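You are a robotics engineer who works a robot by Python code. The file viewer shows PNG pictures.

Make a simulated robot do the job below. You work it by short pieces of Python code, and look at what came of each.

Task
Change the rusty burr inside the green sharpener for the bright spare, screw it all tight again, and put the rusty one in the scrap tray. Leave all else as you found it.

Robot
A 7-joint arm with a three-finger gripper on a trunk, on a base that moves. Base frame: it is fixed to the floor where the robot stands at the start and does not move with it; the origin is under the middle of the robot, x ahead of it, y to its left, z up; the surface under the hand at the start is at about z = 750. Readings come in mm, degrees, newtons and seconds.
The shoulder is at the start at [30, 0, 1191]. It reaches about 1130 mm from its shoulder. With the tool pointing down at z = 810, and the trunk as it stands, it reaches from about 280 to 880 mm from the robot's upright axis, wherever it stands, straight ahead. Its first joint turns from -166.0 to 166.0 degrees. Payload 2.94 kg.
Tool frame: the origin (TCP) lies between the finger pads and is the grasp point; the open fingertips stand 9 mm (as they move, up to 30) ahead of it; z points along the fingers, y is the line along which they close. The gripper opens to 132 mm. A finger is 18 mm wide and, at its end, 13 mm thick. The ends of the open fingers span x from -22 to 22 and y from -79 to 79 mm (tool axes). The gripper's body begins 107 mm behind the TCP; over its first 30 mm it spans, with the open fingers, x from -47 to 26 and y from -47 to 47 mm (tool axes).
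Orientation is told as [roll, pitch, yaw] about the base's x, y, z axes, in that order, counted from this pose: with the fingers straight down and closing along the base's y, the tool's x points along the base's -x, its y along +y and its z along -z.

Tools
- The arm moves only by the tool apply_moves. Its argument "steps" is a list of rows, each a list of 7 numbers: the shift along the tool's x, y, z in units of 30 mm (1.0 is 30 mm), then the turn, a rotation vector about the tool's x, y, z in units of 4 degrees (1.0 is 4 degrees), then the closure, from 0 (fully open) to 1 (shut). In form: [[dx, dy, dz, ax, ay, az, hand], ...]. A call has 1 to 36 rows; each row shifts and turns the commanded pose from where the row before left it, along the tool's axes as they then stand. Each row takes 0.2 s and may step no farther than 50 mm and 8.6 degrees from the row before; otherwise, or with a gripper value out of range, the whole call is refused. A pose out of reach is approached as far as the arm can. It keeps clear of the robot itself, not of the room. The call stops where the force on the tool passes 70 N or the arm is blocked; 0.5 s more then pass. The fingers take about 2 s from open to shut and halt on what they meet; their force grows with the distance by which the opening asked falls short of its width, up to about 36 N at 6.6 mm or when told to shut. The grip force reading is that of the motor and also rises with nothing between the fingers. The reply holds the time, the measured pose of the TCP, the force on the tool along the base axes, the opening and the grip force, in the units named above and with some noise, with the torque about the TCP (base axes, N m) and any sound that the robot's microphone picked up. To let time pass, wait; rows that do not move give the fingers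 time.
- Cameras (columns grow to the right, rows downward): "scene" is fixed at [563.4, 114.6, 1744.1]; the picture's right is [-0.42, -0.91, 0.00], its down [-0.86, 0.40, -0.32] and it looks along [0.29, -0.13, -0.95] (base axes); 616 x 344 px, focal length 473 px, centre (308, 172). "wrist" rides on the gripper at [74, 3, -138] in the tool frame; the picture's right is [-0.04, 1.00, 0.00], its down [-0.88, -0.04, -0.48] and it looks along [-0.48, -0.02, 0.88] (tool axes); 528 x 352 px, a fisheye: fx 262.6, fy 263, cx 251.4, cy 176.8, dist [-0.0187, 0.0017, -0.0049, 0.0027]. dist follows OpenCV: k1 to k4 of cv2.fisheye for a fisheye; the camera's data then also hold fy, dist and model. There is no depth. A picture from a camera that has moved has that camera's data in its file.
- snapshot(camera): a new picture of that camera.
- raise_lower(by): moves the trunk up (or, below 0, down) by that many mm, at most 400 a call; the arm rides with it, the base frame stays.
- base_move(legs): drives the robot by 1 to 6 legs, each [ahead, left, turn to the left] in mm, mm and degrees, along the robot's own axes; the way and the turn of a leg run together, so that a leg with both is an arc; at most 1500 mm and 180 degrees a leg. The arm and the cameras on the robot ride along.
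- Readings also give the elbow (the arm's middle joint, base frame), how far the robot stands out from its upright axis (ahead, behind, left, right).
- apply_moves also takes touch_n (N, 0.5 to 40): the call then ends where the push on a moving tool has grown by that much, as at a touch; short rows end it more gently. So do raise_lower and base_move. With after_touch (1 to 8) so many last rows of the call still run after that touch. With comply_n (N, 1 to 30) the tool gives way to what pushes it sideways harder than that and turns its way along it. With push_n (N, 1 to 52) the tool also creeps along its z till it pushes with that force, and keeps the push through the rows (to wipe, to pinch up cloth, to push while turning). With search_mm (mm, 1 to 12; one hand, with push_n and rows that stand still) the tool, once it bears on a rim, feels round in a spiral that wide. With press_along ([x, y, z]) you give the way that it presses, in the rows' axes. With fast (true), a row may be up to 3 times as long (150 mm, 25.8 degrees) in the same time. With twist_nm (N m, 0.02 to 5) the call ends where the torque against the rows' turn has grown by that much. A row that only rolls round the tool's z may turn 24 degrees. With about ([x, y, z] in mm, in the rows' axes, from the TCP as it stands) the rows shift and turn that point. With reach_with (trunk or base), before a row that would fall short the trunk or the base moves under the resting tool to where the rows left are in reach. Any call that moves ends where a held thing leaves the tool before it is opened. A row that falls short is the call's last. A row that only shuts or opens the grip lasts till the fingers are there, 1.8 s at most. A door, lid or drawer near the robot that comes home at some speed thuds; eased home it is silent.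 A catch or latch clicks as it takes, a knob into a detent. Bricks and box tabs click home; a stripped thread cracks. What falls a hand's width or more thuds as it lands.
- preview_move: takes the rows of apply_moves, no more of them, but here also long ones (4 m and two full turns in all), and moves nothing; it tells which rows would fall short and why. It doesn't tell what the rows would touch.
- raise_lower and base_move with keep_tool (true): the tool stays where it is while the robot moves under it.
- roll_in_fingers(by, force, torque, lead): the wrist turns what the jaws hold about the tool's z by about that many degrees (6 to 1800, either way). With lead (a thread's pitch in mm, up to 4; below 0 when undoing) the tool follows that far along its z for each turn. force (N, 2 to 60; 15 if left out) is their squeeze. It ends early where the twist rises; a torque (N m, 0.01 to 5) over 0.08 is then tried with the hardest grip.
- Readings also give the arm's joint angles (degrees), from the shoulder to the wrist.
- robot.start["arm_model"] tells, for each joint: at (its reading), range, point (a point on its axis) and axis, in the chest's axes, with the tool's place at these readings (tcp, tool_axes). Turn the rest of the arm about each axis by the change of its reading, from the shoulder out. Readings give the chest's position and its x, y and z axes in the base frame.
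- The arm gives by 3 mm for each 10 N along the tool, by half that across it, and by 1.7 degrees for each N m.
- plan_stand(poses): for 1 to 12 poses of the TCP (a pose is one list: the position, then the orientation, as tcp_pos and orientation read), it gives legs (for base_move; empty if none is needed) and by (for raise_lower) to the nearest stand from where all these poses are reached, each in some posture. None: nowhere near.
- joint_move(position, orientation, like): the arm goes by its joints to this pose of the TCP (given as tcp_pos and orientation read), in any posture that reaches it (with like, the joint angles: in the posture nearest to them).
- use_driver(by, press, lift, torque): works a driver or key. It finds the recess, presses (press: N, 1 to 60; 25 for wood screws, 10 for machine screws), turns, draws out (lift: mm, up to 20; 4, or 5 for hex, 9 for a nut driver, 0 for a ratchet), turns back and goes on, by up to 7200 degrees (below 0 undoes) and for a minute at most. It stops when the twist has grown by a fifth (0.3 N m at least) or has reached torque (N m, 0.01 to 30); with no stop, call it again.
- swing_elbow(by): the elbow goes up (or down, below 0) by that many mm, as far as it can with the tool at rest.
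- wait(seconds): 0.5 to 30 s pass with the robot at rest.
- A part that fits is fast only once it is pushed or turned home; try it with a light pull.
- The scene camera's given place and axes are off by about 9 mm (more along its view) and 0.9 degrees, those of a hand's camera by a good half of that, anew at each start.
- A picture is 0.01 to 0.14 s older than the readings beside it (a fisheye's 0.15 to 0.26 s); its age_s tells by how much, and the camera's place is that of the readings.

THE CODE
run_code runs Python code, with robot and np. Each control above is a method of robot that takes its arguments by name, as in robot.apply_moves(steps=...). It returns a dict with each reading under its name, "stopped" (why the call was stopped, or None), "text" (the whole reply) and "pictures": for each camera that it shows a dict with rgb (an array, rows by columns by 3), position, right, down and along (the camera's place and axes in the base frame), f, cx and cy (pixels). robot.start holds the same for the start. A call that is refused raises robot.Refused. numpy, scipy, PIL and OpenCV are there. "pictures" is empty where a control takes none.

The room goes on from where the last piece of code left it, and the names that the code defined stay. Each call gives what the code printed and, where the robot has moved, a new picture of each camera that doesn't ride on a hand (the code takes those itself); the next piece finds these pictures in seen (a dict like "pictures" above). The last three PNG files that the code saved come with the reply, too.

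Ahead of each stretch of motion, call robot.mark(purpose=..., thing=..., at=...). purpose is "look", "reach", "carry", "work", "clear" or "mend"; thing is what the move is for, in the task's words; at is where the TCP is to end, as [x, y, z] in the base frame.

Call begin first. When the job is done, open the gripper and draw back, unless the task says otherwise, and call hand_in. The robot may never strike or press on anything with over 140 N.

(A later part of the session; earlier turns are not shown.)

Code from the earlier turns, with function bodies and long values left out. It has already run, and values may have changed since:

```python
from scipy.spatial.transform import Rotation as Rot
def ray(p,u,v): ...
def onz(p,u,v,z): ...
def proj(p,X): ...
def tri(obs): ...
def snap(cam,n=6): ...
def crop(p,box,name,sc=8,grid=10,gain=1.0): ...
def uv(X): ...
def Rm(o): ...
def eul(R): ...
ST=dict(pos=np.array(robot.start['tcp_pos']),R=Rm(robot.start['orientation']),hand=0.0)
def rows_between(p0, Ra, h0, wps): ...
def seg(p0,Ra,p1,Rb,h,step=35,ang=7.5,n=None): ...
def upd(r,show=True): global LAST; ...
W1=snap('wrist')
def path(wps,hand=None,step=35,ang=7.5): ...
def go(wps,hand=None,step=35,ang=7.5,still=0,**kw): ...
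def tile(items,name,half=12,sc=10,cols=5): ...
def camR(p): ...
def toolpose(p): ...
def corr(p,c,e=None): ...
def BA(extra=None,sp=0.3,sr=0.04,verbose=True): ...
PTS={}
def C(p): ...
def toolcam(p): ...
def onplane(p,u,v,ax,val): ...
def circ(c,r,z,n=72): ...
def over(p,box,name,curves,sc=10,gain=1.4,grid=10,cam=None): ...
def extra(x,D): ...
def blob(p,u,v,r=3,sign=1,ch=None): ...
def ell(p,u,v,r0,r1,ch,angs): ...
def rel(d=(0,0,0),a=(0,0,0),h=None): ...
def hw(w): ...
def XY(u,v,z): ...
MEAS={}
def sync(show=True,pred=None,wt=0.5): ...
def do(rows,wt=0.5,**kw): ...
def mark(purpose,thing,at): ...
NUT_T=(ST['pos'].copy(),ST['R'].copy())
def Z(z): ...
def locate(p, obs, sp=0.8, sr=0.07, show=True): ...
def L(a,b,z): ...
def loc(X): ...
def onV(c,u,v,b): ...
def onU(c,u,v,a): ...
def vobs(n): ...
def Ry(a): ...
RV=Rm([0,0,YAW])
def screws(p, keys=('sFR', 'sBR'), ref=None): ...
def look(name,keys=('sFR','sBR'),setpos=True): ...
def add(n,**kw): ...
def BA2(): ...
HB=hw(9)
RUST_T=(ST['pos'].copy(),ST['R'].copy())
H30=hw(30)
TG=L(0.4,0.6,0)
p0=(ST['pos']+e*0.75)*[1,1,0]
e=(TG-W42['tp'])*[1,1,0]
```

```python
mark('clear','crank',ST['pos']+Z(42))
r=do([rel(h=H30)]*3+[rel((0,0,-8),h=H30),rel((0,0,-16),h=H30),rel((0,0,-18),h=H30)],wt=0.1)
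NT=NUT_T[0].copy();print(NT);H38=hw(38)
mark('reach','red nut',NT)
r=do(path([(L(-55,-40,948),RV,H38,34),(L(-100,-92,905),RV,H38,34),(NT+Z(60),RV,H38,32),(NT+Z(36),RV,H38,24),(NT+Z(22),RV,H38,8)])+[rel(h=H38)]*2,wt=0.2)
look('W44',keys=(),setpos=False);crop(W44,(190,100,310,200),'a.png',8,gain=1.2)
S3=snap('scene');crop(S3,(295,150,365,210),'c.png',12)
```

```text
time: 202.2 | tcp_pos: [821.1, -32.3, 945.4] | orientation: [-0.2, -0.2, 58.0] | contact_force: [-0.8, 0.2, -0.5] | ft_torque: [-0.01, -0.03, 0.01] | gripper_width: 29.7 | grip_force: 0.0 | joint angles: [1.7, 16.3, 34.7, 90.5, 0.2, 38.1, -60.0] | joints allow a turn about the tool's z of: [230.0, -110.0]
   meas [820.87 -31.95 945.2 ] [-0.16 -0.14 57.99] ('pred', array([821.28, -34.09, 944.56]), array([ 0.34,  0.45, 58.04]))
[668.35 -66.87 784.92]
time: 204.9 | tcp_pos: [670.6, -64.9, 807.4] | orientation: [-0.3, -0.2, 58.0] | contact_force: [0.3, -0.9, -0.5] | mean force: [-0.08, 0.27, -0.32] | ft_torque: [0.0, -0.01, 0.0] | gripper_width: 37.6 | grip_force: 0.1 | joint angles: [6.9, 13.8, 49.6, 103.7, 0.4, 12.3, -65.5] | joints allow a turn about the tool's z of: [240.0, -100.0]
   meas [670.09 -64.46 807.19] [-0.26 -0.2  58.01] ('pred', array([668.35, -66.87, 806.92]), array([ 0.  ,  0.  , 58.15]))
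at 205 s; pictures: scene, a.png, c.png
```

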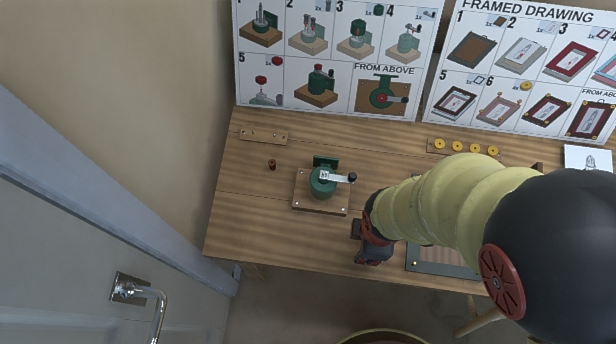

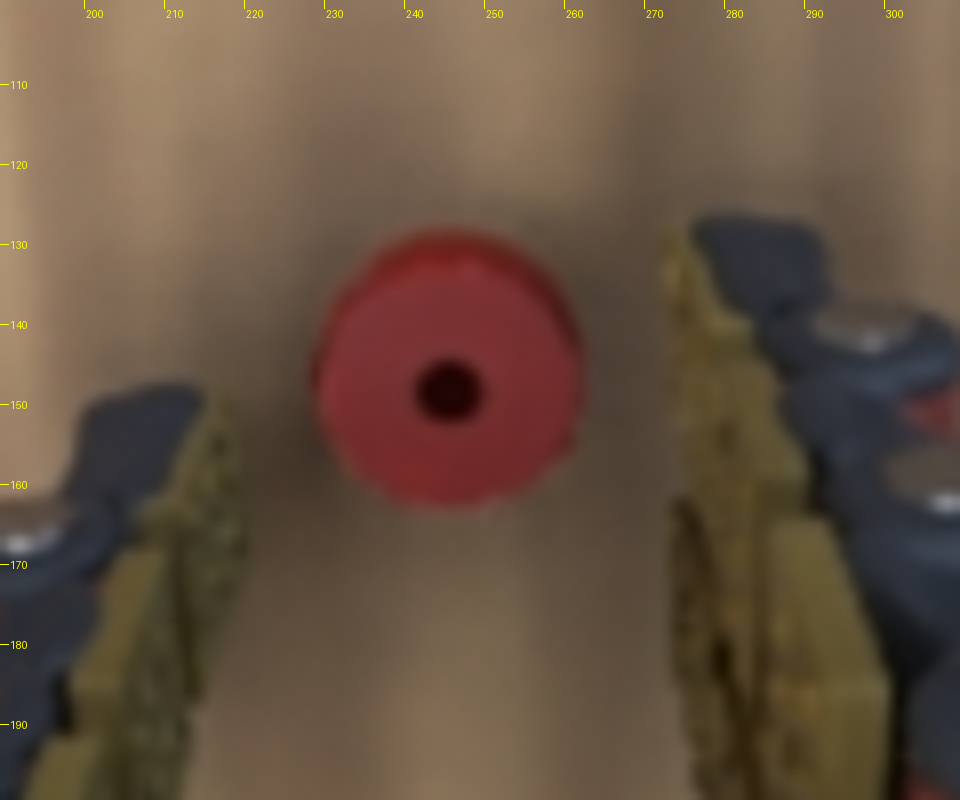

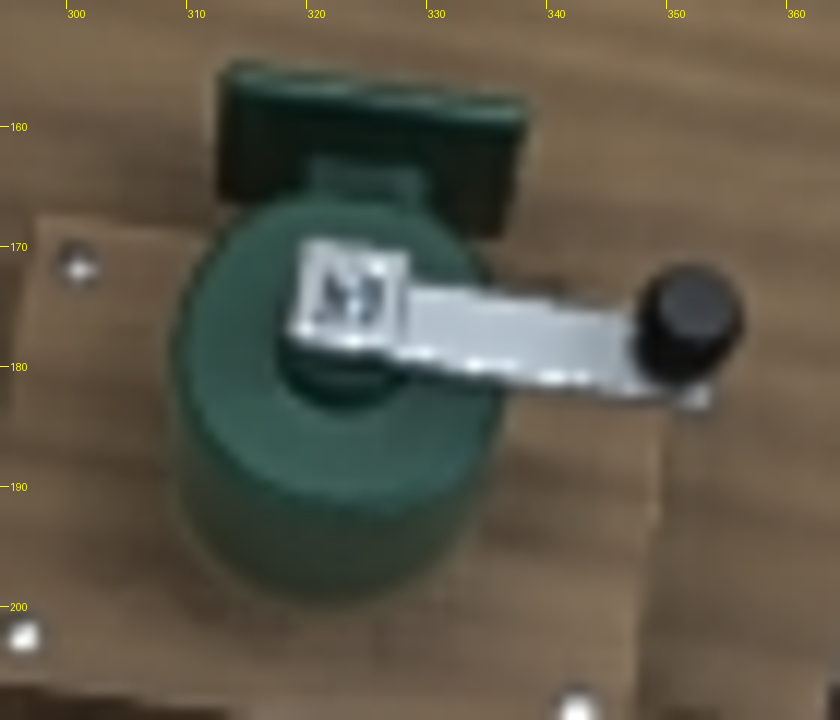

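```python
T=toolcam(W44);h0=onplane(T,246.0,163.5,2,19.5);h1=onplane(T,245.7,148.4,2,19.5+MEAS['pos'][2]-NT[2]);print(h0,h1,onplane(T,246.0,165.6,2,19.6))
tg=MEAS['pos']+MEAS['R']@(h1-[0.0,h0[1],h0[2]]);print(tg,NT)
tg=0.7*tg+0.3*NT+Z(0.3)
r=do(path([(tg+Z(6),RV,H38,8),(tg,RV,hw(34),3)])+[rel(h=hw(29))]+[rel(h=hw(19))]*4,wt=0.2)
look('W45',keys=(),setpos=False);crop(W45,(190,100,310,200),'b.png',8,gain=1.2)
if abs(r['gripper_width']-24.6)<0.8:
    mark('carry','red nut',L(0,0,926))
    p0=ST['pos'].copy()
    r=do(path([(p0+Z(10),RV,None,10),(p0+Z(70),RV,None,30),(L(-98,-90,910),RV,None,32),(L(-55,-40,948),RV,None,30),(L(-8,-5,946),RV,None,22),(L(0.5,0.4,940),RV,None,7),(L(0.5,0.4,932),RV,None,3)])+[rel()]*4,wt=0.2)
    look('W46',setpos=False);crop(W46,(190,55,310,195),'a.png',8,gain=1.2)
    hp=blob(W46,246,164,6,-1,lambda a:a[...,0]);print(hp,onplane(T,*hp,2,19.5))
```

```text
[ 1.17  0.22 19.5 ] [ 2.83 -0.28 41.78] [-0.44  0.13 19.6 ]
[669.14 -67.11 784.91] [668.35 -66.87 784.92]
time: 207.7 | tcp_pos: [671.2, -67.5, 784.5] | orientation: [0.0, -0.5, 58.5] | contact_force: [-0.5, -1.0, 0.2] | mean force: [0.05, -0.02, 0.19] | ft_torque: [-0.01, 0.0, 0.01] | gripper_width: 24.7 | grip_force: 21.3 | joint angles: [7.3, 16.7, 50.6, 101.6, 2.1, 10.7, -68.0] | joints allow a turn about the tool's z of: [240.0, -100.0]
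   meas [670.78 -66.06 784.71] [-0.04 -0.41 58.48] ('pred', array([668.9 , -67.04, 785.21]), array([ 0.  ,  0.  , 58.15]))
time: 211.8 | tcp_pos: [821.5, -34.1, 932.9] | orientation: [-0.3, -0.4, 58.2] | contact_force: [0.7, -0.3, -0.1] | mean force: [-0.47, -0.12, -0.23] | ft_torque: [0.0, 0.02, -0.02] | gripper_width: 24.7 | grip_force: 21.9 | joint angles: [1.8, 17.2, 35.3, 90.2, 0.3, 36.5, -60.5] | joints allow a turn about the tool's z of: [230.0, -110.0]
   meas [821.46 -33.71 932.68] [-0.33 -0.37 58.21] ('pred', array([821.59, -33.52, 932.  ]), array([ 0.  ,  0.  , 58.15]))
   located [821.7  -32.73 932.84] [-0.35 -0.39 58.22] e [ 0.21  0.83  0.09  0.06 -0.02  0.01] res [0.04 0.02 0.02 0.14]
   local [  0.18   1.14 932.84]
(245.70511713267837, 161.62528338551223) [ 2.56  0.1  19.5 ]
at 212 s; pictures: scene, b.png, a.png
```

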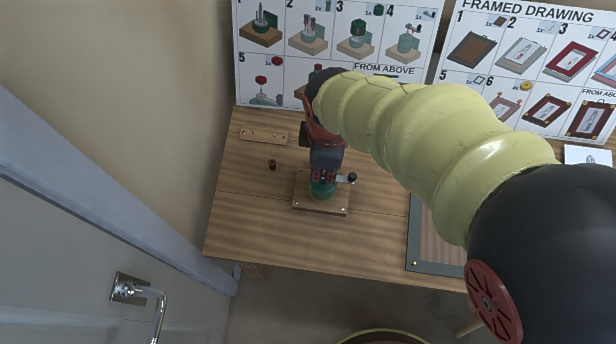

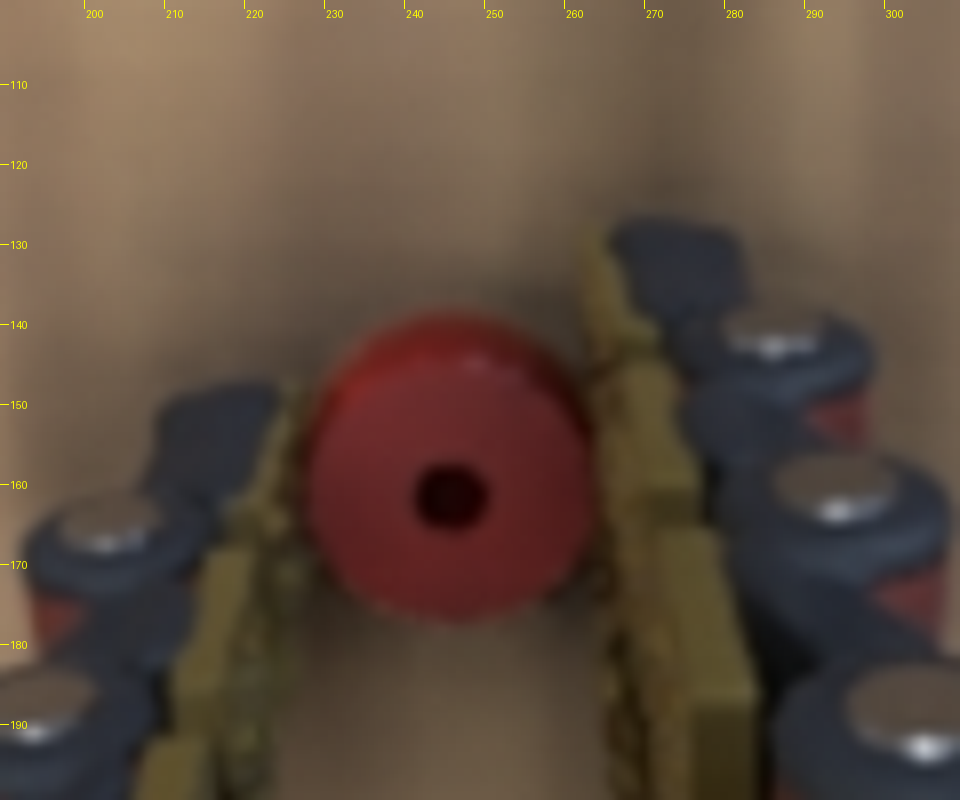

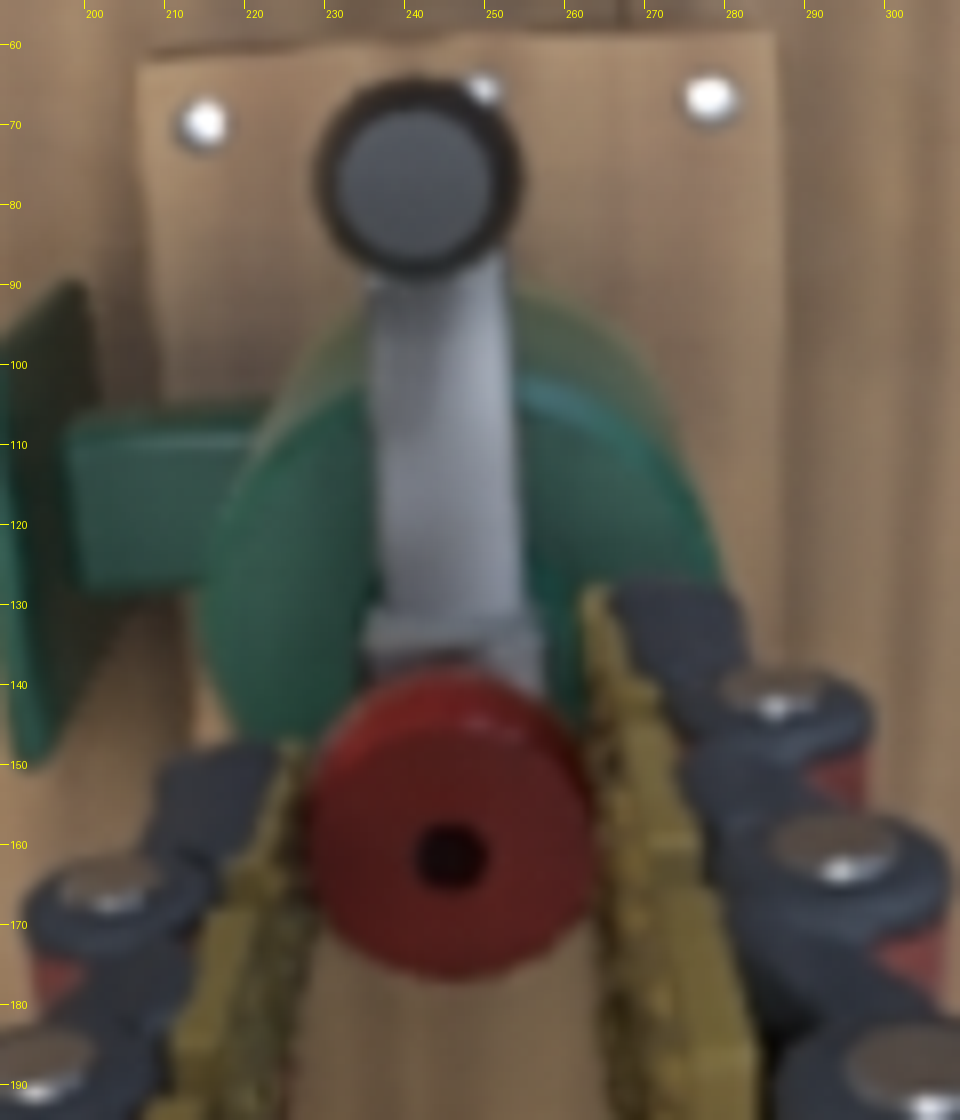

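```python
NOFF=np.array([2.5,0.1,35.5])
def nuterr(W): return (L(0.3,0.3,0)-(W['tp']+W['tR']@NOFF))*[1,1,0]
e=nuterr(W46);print(e)
p0=(ST['pos']+e*0.9)*[1,1,0]
r=do(path([(p0+Z(930.5),None,None,1.2)])+[rel()]+[rel((0,0,1.0))]*14,wt=0.0,touch_n=4)
look('W47',setpos=False);crop(W47,(190,55,310,195),'a.png',8,gain=1.2)
print('nut bottom',loc(W47['tp']+W47['tR']@NOFF))
```

```text
[ 0.75  1.21 -0.  ]
time: 213.7 | tcp_pos: [823.7, -33.1, 927.4] | orientation: [-0.3, -0.4, 58.2] | contact_force: [0.2, 0.0, 1.1] | ft_torque: [0.0, 0.03, 0.03] | gripper_width: 24.7 | grip_force: 21.9 | joint angles: [1.7, 17.8, 35.4, 89.9, 0.4, 36.1, -60.4] | joints allow a turn about the tool's z of: [230.0, -110.0] | stopped in row 7: the force on the tool changed by as much as was asked; the commanded pose now lies on the row's line, as far along as the tool got
   meas [822.98 -32.47 927.42] [-0.29 -0.36 58.19] 
   located [823.2  -32.23 927.42] [-0.28 -0.35 58.18] e [ 0.19  0.2  -0.03  0.01 -0.01 -0.  ] res [-0.04  0.07  0.03 -0.02]
   local [  1.19   2.35 927.42]
nut bottom [  1.27   0.06 891.9 ]
at 214 s; pictures: scene, a.png
```

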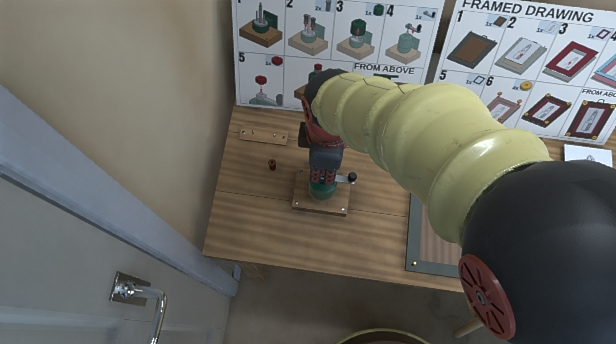

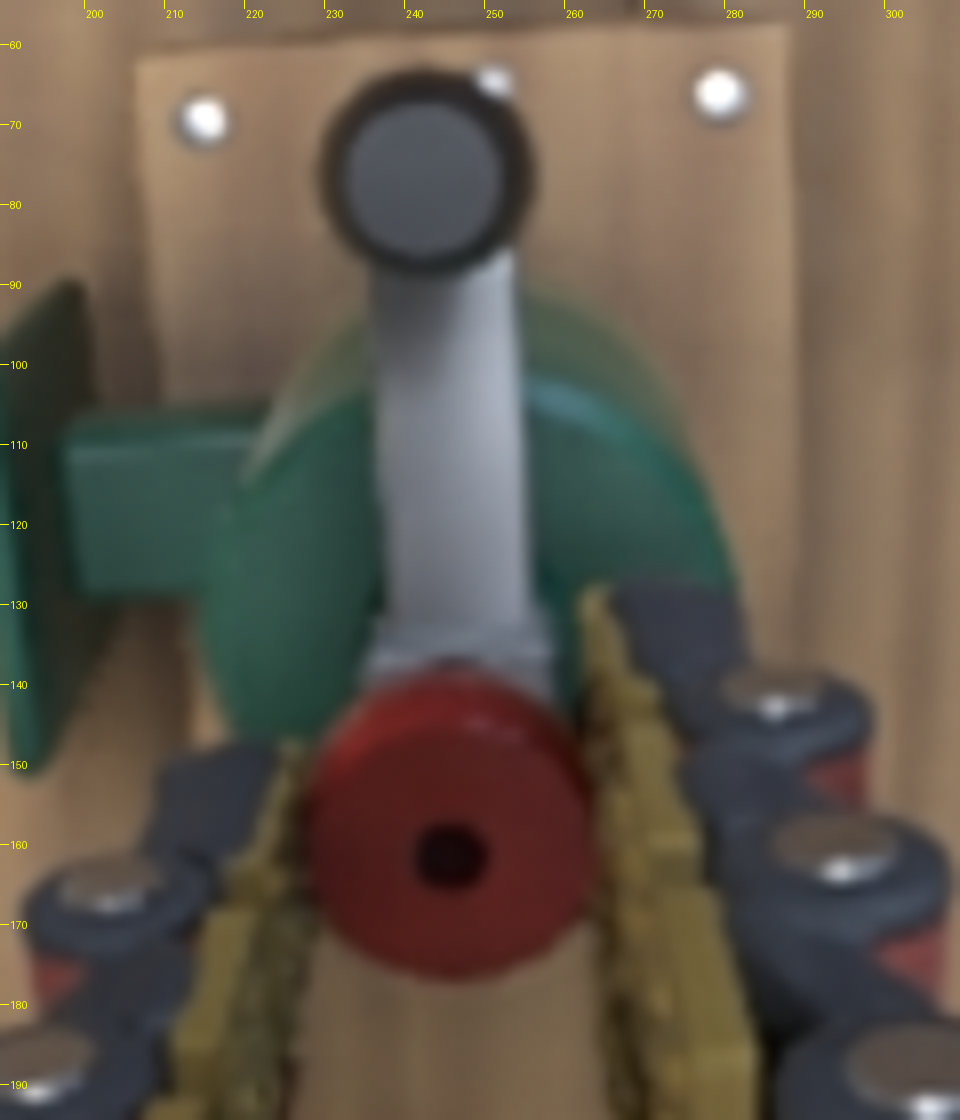

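```python
mark('work','red nut',L(0.3,2.6,922))
d=ST['R'].T@nuterr(W47);print(d)
r=do([rel((d[0],d[1],-0.2))]+[rel()]+[rel((0,0,0.8))]*12,wt=0.0,touch_n=5)
look('W48',setpos=False);crop(W48,(190,55,310,195),'a.png',8,gain=1.2)
print('nut bottom',loc(W48['tp']+W48['tR']@NOFF))
```

```text
[-0.24  0.97 -0.  ]
time: 217.1 | tcp_pos: [822.4, -32.6, 923.6] | orientation: [-0.5, -0.3, 58.3] | contact_force: [0.5, 0.2, -0.9] | ft_torque: [-0.02, -0.01, 0.01] | gripper_width: 24.7 | grip_force: 21.3 | joint angles: [1.6, 18.0, 35.7, 90.0, 0.2, 35.5, -60.3] | joints allow a turn about the tool's z of: [230.0, -110.0] | stopped in row 14: the force on the tool changed by as much as was asked; the commanded pose now lies on the row's line, as far along as the tool got
   meas [821.72 -31.88 923.21] [-0.47 -0.3  58.26] 
   located [822.09 -31.58 923.13] [-0.45 -0.33 58.23] e [ 0.32  0.26 -0.12  0.02 -0.02  0.01] res [-0.13 -0.06  0.12  0.13]
   local [ -0.1    2.32 923.13]
nut bottom [  0.08   0.02 887.62]
at 217 s; pictures: scene, a.png
```

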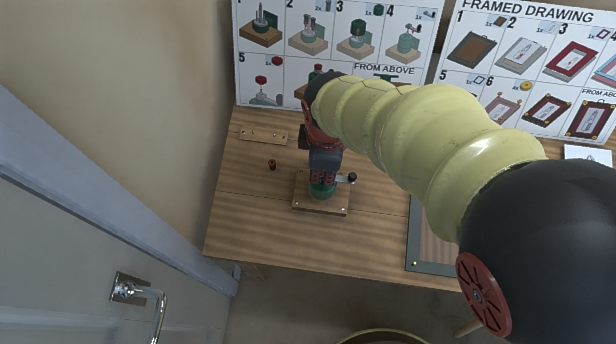

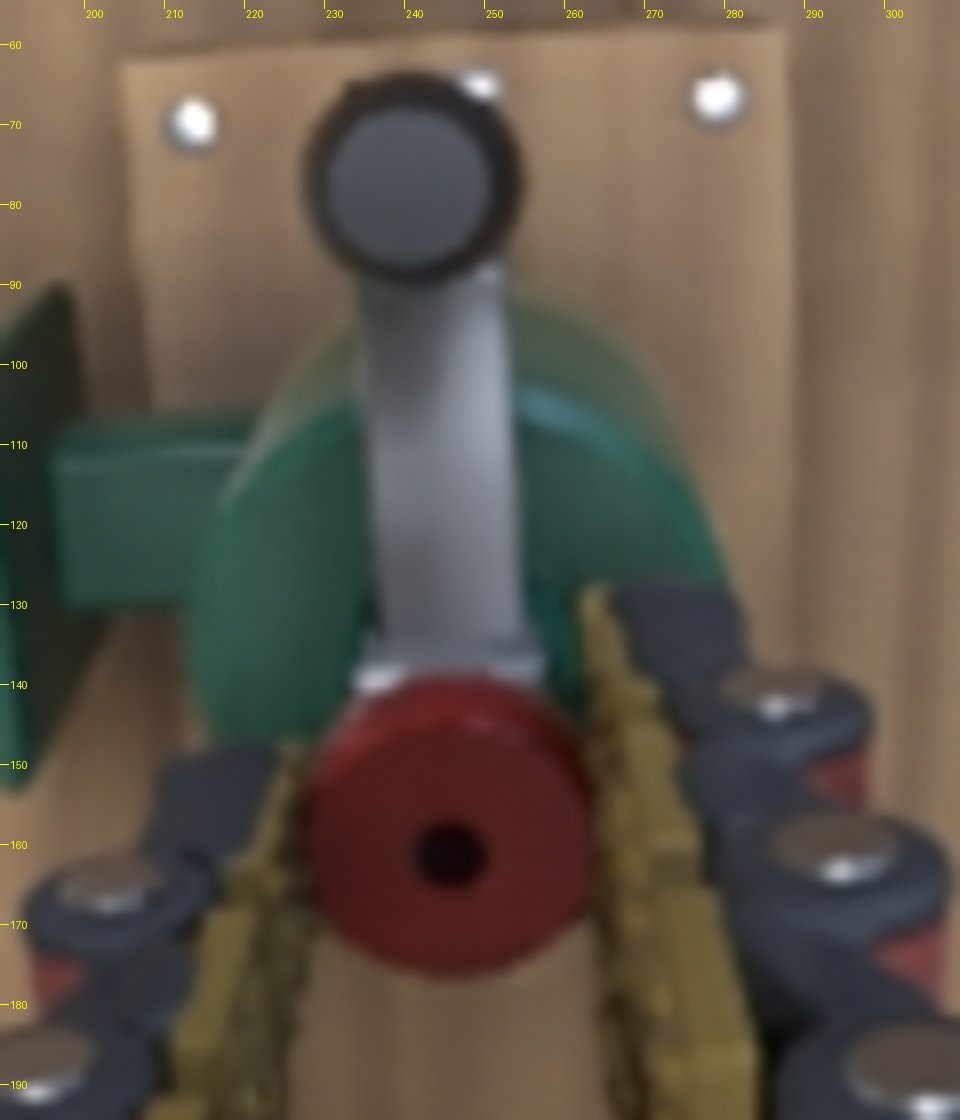

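```python
lv=np.degrees(Rot.from_matrix(ST['R'].T@RV).as_rotvec())*0.7;print(lv)
r=do([rel(a=(lv[0],lv[1],0))]+[rel(a=(0,0,8.4))]*20+[rel()]*2,about=[2.4,0.1,28.],push_n=4,twist_nm=0.2)
look('W49',keys=(),setpos=False);crop(W49,(170,55,320,205),'a.png',7,gain=1.2)
```

```text
[-0.33  0.21  0.08]
time: 221.8 | tcp_pos: [820.7, -35.5, 921.6] | orientation: [0.1, 0.3, -109.7] | contact_force: [-0.7, 1.4, 3.5] | mean force: [0.14, 2.11, 3.21] | ft_torque: [0.05, -0.03, 0.0] | gripper_width: 24.7 | grip_force: 21.5 | joint angles: [2.1, 18.2, 35.6, 89.9, 0.5, 35.8, 106.9] | joints allow a turn about the tool's z of: [60.0, -280.0]
   meas [820.06 -35.57 921.29] [   0.16    0.31 -109.69]
at 222 s; pictures: scene, a.png
```

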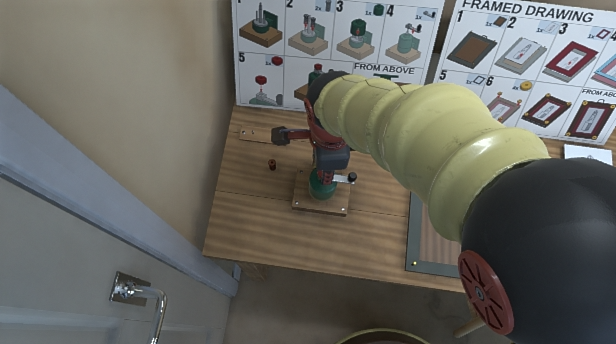

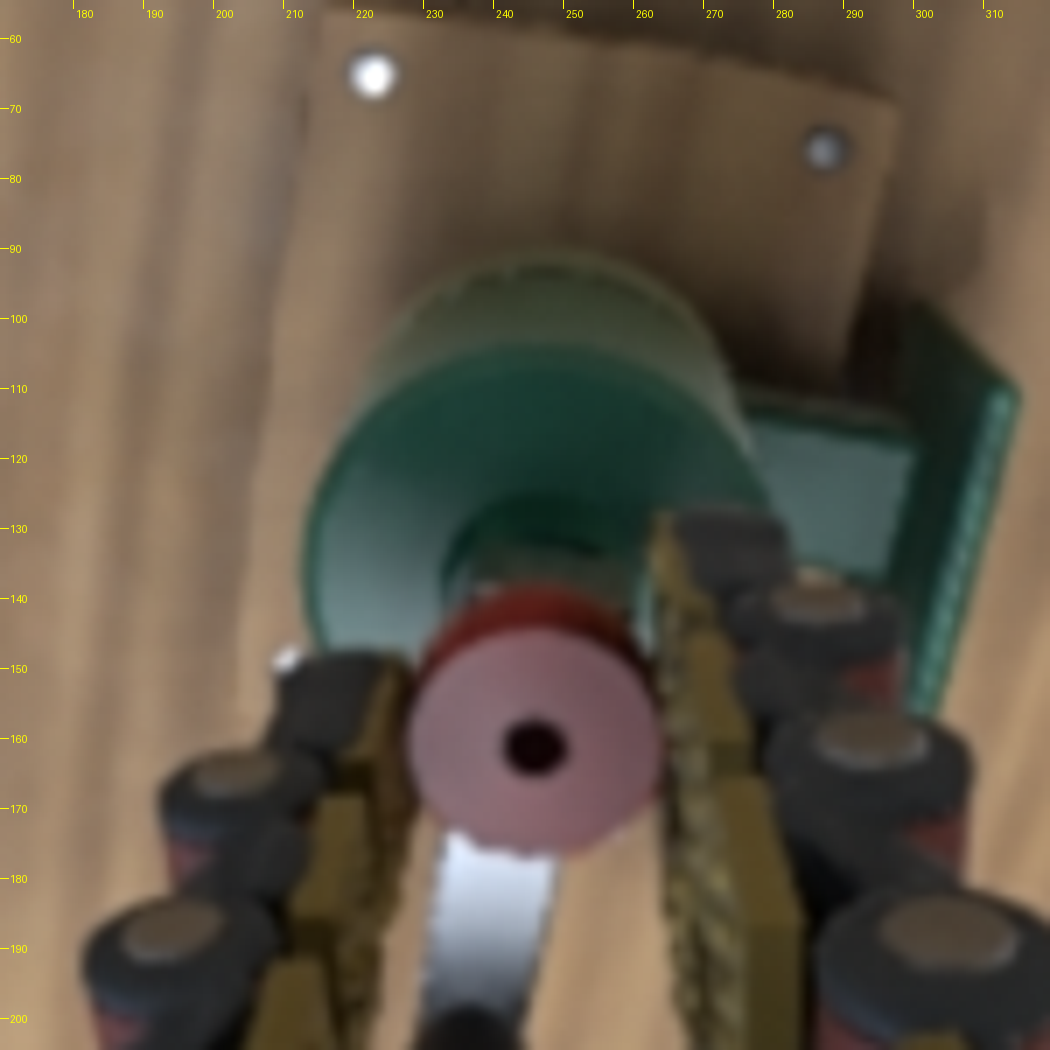

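```python
print(loc(locate(W49,dict(sFL=(222.9,65.5),sBL=(287.4,76.1)),sp=0.6)[1]))
H34=hw(34)
mark('work','red nut',L(0.2,0.1,918))
r=do([rel(h=H34)]*3+[rel((2.4,0.1,-0.5),(0,0,-8),h=H34)]+[rel(a=(0,0,-20),h=H34)]*8+[rel(h=H34)]*3,wt=0.5)
look('W50',setpos=False);crop(W50,(190,55,310,195),'a.png',8,gain=1.2)
hp=blob(W50,246,164,6,-1,lambda a:a[...,0]);print(hp,onplane(T,*hp,2,W50['tp'][2]-902.8),W50['tR'].T@(L(0.2,0.1,902.8)-W50['tp']))
```

```text
located [819.84 -35.48 921.57] [   0.2     0.32 -109.68] e [-0.18  0.08  0.28  0.    0.01 -0.  ] res [-0.23 -0.03  0.19  0.04]
[  0.05  -2.18 921.57]
time: 225.8 | tcp_pos: [821.4, -34.3, 921.2] | orientation: [0.2, -0.3, 58.3] | contact_force: [-0.2, -0.4, -0.8] | mean force: [-0.01, -0.08, 0.23] | ft_torque: [0.0, 0.01, -0.03] | gripper_width: 34.4 | grip_force: 0.1 | joint angles: [2.0, 18.4, 35.6, 89.6, 0.6, 36.2, -60.8] | joints allow a turn about the tool's z of: [230.0, -110.0]
   meas [821.44 -34.37 920.91] [ 0.25 -0.2  58.25] ('pred', array([820.96, -33.34, 921.8 ]), array([-0.09, -0.34, 58.31]))
   located [821.7  -34.07 920.93] [ 0.3  -0.12 58.2 ] e [ 0.23  0.26 -0.01  0.02 -0.02  0.  ] res [-0.04 -0.01  0.04  0.08]
   local [  0.88  -0.   920.93]
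(246.53905822684106, 165.8352145591965) [ 0.1   0.54 18.13] [-0.06  0.59 18.13]
at 226 s; pictures: scene, a.png
```

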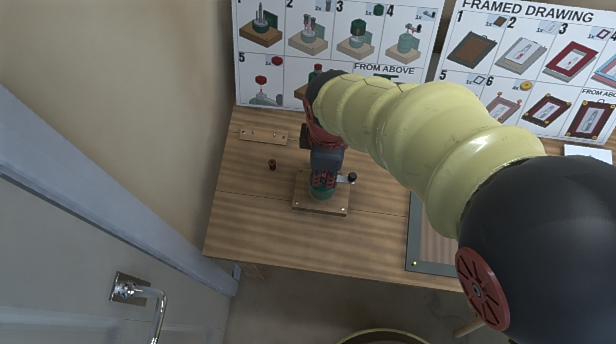

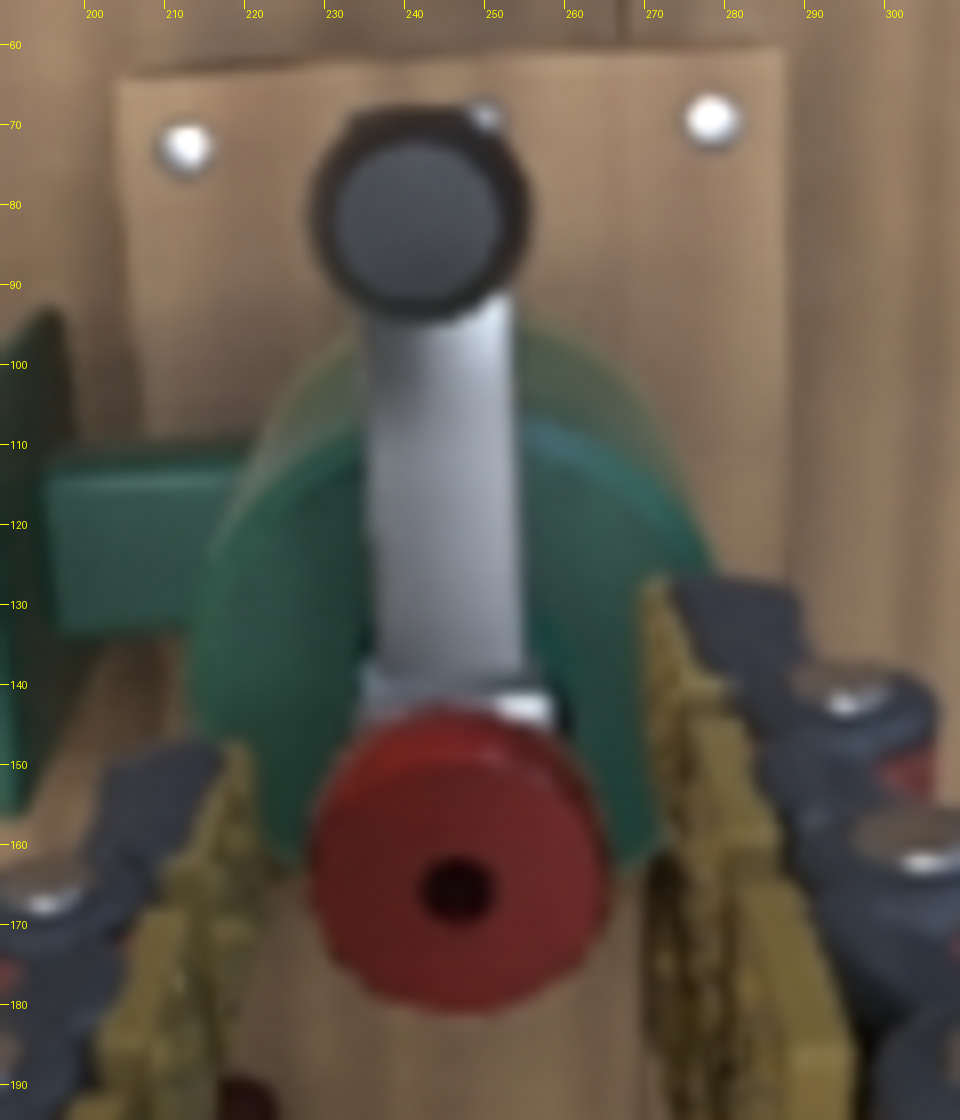

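```python
r=upd(robot.roll_in_fingers(by=1800,force=15,torque=0.4,lead=1.0));sync();ST['hand']=hw(r['gripper_width'])
look('W51',keys=(),setpos=False);crop(W51,(150,40,340,230),'a.png',6,gain=1.2)
```

```text
time: 286.5 | tcp_pos: [822.0, -33.5, 915.6] | orientation: [0.6, -0.2, 50.4] | contact_force: [-1.2, 0.3, 0.7] | mean force: [0.45, -0.32, -0.64] | ft_torque: [0.01, 0.03, 0.0] | gripper_width: 37.2 | grip_force: 0.1 | joint angles: [2.1, 18.9, 36.2, 88.8, 1.1, 36.3, -53.6] | fingers rolled: 1327.0 | strokes: 10 | stopped: the twist at the wrist rose to the torque asked for
   meas [822.22 -33.41 915.16] [ 0.65 -0.16 50.44]
at 287 s; pictures: scene, a.png
```

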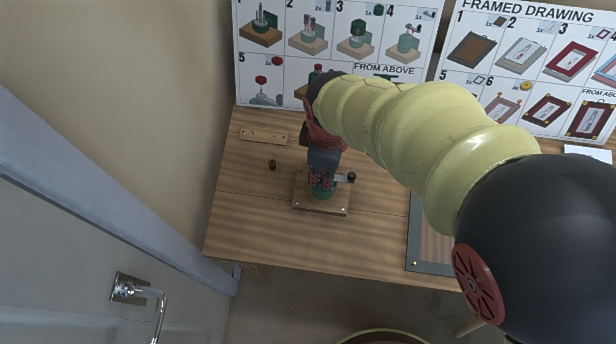

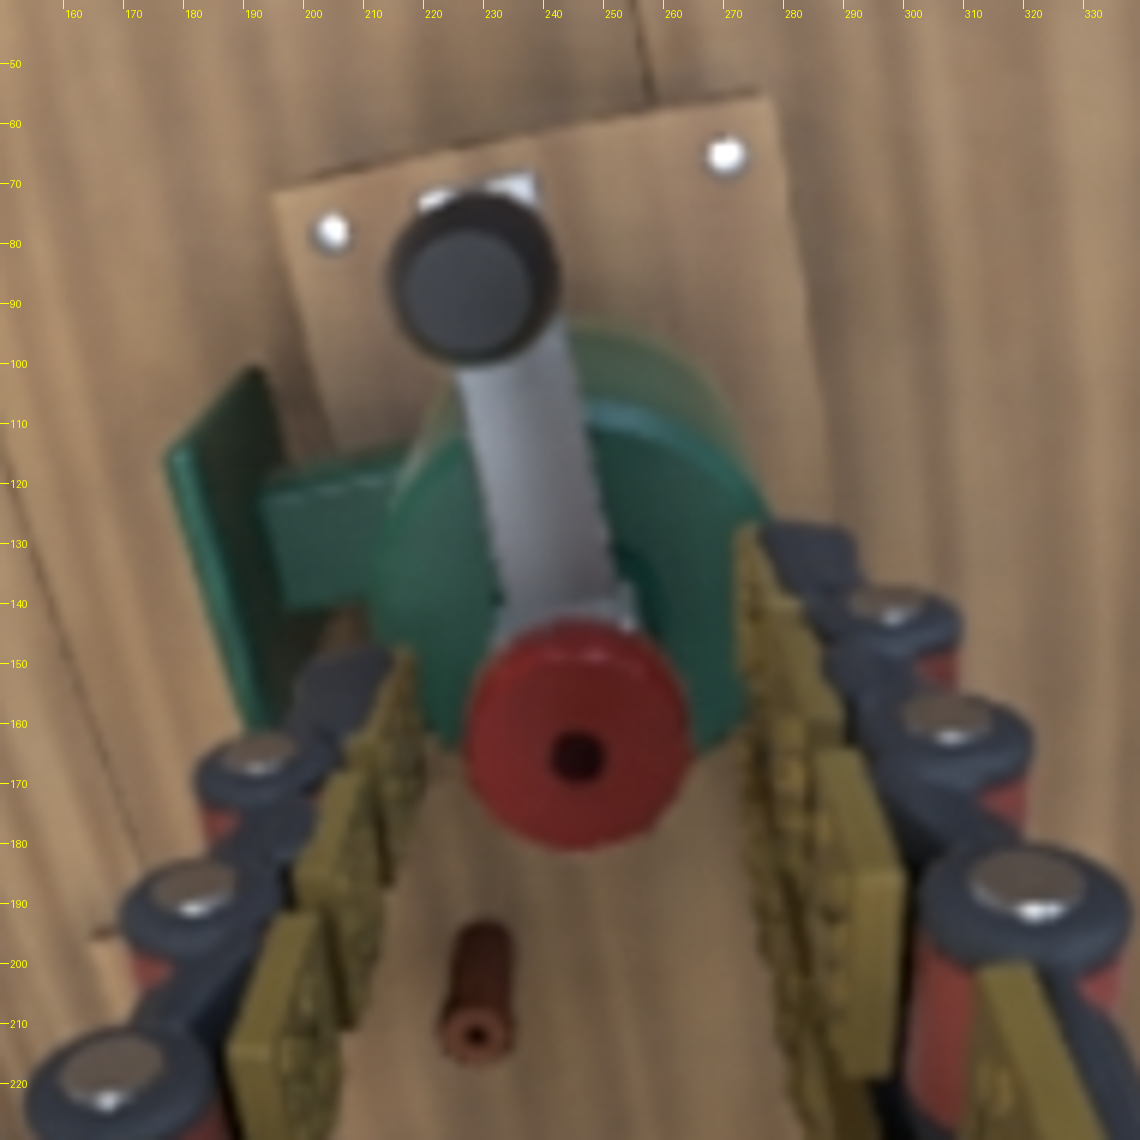

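```python
c51,tp51,_=locate(W51,screws(W51));print('nut',proj(c51,PTS['nut']),blob(W51,246,165,6,-1,lambda a:a[...,0]),'knob',proj(c51,PTS['knob']))
c28,_,_=locate(W28,dict(spare=(245.7,172.7),rackR=(245.3,122.5),rackL=(250.7,224.7)))
RU=onz(c28,355.3,152.3,785);print(RU,RUST_T[0],tri([(c28,355.3,152.3),(c51,229,212)]))
RU=(RU+RUST_T[0])/2*[1,1,0]
mark('clear','red nut',ST['pos']+Z(30))
r=do([rel((0,0,-10)),rel((0,0,-20))],wt=0.5)
mark('reach','rusty burr',RU+Z(793))
r=do(path([(L(20,60,948),Rm([0,0,55]),hw(34),30),(L(42,108,915),RV,H30,30),(RU+Z(860),RV,H30,30),(RU+Z(825),RV,H30,18),(RU+Z(803),RV,H30,8),(RU+Z(795),RV,H30,4)])+[rel(h=H30)]*2,wt=0.2)
look('W52',keys=(),setpos=False);crop(W52,(190,100,310,200),'a.png',8,gain=1.2)
crop(W1,(0,20,130,130),'b.png',8)
c1=W1['cam'];print([onz(c1,*q,770) for q in((42,48.5),(76,52),(72,92),(39,85.5))],[uv(onz(c1,*q,750)) for q in((85.5,123),(5,80),(31,41))])
```

```text
located [821.71 -33.06 915.07] [ 0.71 -0.12 50.5 ] e [-0.45  0.31 -0.09  0.01  0.02  0.01] res [-0.02 -0.12  0.08  0.11]
nut [[245.49 165.54]] (246.06593014967928, 165.72528255778434) knob [[227.47  86.6 ]]
   located [989.38   9.36 799.65] [ 0.07  0.18 58.54] e [-1.37 -0.05  0.6   0.03 -0.01  0.03] res [ 0.24 -0.22 -0.29 -0.05  0.11  0.34]
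[921.79  40.35 785.  ] [921.96  42.14 790.68] (array([921.33,  42.35, 781.77]), [0.0, 0.0])
time: 287.4 | tcp_pos: [822.5, -34.0, 946.2] | orientation: [0.5, -0.3, 50.4] | contact_force: [0.3, -0.5, -0.2] | ft_torque: [0.03, 0.0, 0.01] | gripper_width: 37.2 | grip_force: 0.0 | joint angles: [2.1, 16.6, 34.9, 89.5, 1.0, 39.1, -53.6] | joints allow a turn about the tool's z of: [220.0, -110.0]
   meas [822.29 -33.93 945.74] [ 0.57 -0.27 50.41] ('pred', array([822.43, -33.69, 945.16]), array([ 0.65, -0.16, 50.44]))
time: 291.0 | tcp_pos: [923.6, 41.0, 794.0] | orientation: [-0.1, 0.0, 58.1] | contact_force: [0.9, 0.2, -0.2] | mean force: [-0.25, -0.56, 0.0] | ft_torque: [0.01, -0.04, 0.01] | gripper_width: 30.1 | grip_force: 0.1 | joint angles: [-5.1, 42.1, 32.8, 68.6, 0.1, 36.1, -53.3] | joints allow a turn about the tool's z of: [220.0, -110.0]
   meas [922.88  41.95 794.13] [-0.11  0.02 58.06] ('pred', array([921.87,  41.24, 795.  ]), array([ 0.  ,  0.  , 58.15]))
[array([ 459.6 , -793.43,  770.  ]), array([ 492.59, -703.14,  770.  ]), array([ 566.11, -728.43,  770.  ]), array([ 532.65, -819.35,  770.  ])] [array([ 923.89, -280.74,  750.  ]), array([ 923.9 , -564.46,  750.  ]), array([ 810.06, -492.82,  750.  ])]
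at 291 s; pictures: scene, a.png, b.png
```

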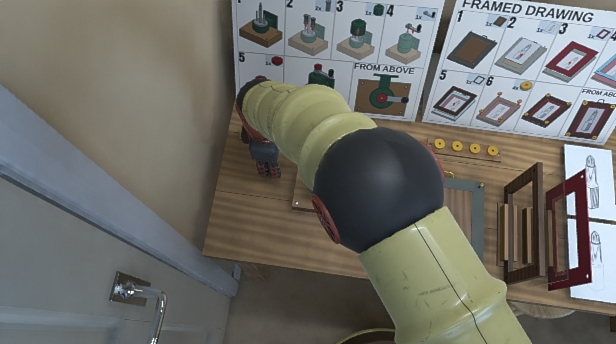

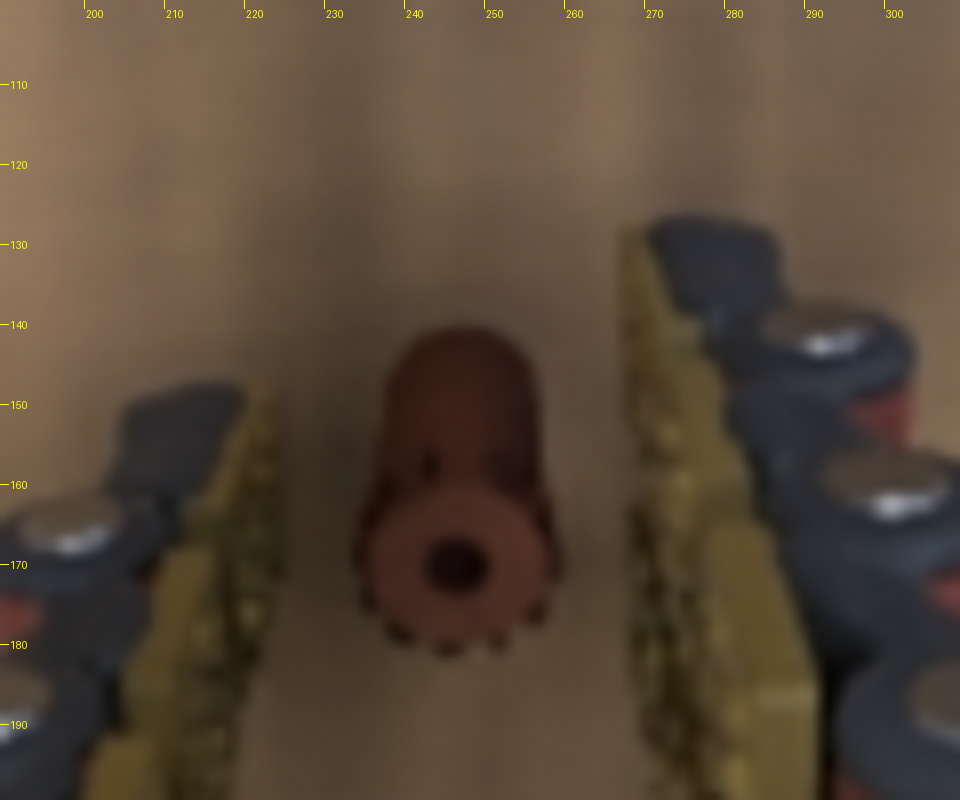

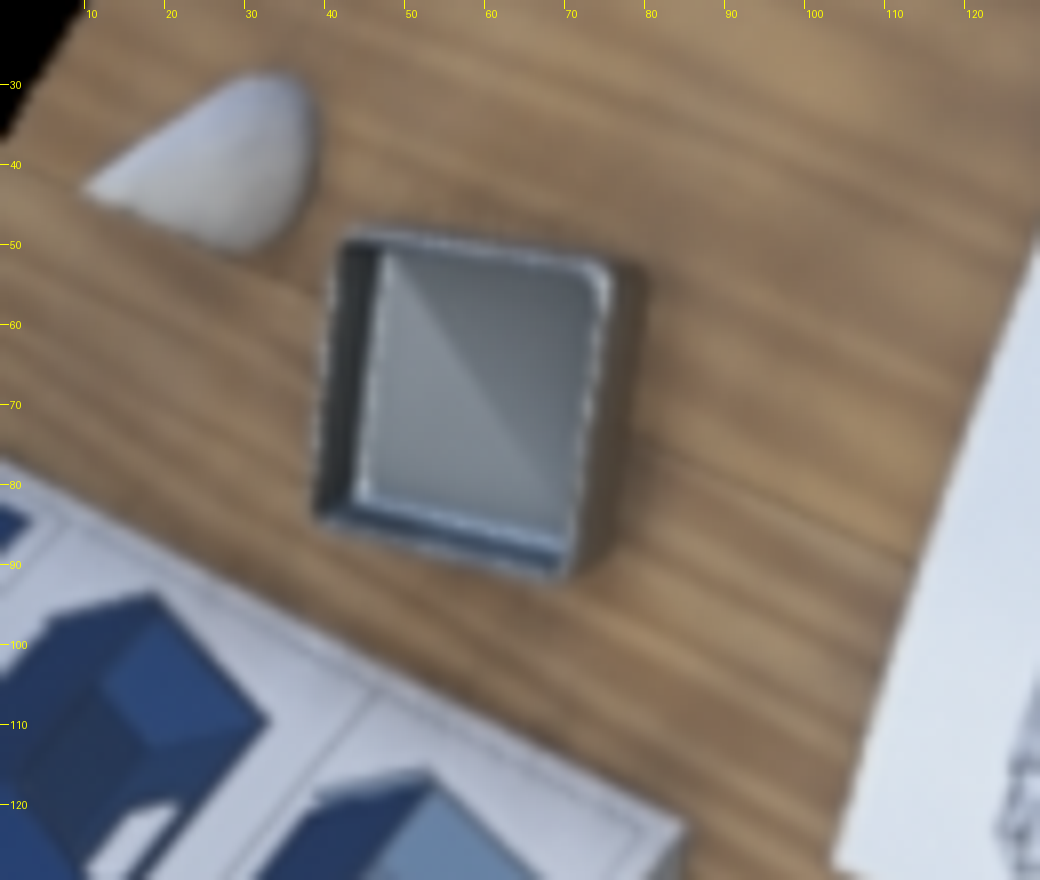

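```python
r=do([rel(h=hw(20))]+[rel(h=HB)]*3,wt=0.2)
TR=np.array([513,-761,0.])
if 12<r['gripper_width']<17:
    p0=ST['pos'].copy()
    rows=path([(p0+Z(14),RV,None,14),(p0+Z(120),RV,None,36),(XY(750,500,975),56,None,40),(XY(745,420,1012),50,None,45),(XY(735,100,1020),22,None,47),(XY(765,-200,1015),-6,None,47),(XY(815,-330,975),-17,None,40),(TR+Z(900),-20,None,32)])+[rel()]*3
    pv=robot.preview_move(steps=[[float(x) for x in w] for w in rows]);print(len(rows),pv['text'])
    if pv['text'].startswith('every row'):
        mark('carry','rusty burr',TR+Z(797))
        r=do(rows,wt=0.2)
        look('W53',keys=(),setpos=False);crop(W53,(0,0,528,352),'w.png',3,20)
```

```text
time: 292.8 | tcp_pos: [923.8, 41.5, 794.3] | orientation: [0.0, -0.3, 58.1] | contact_force: [-0.3, -0.7, 3.0] | mean force: [0.19, -0.28, 0.43] | ft_torque: [0.01, 0.04, -0.01] | gripper_width: 14.7 | grip_force: 22.0 | joint angles: [-5.0, 42.1, 32.8, 68.6, 0.5, 36.1, -53.7] | joints allow a turn about the tool's z of: [220.0, -110.0]
   meas [923.37  42.42 794.43] [ 0.04 -0.29 58.07] ('pred', array([922.08,  41.39, 794.83]), array([-0.02,  0.  , 58.13]))
32 every row is in reach
time: 300.3 | tcp_pos: [512.1, -763.9, 897.2] | orientation: [-0.1, -0.1, -20.1] | contact_force: [-0.7, 0.1, -0.5] | mean force: [-0.05, -0.16, -0.7] | ft_torque: [-0.01, 0.0, 0.0] | gripper_width: 14.7 | grip_force: 20.6 | joint angles: [71.4, 53.9, 18.4, 48.9, 0.1, 58.3, -51.5] | joints allow a turn about the tool's z of: [220.0, -120.0]
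   meas [ 511.99 -762.96  897.44] [ -0.    -0.01 -20.09] ('pred', array([ 513., -761.,  900.]), array([  0.,   0., -20.]))
at 300 s; pictures: scene, w.png
```

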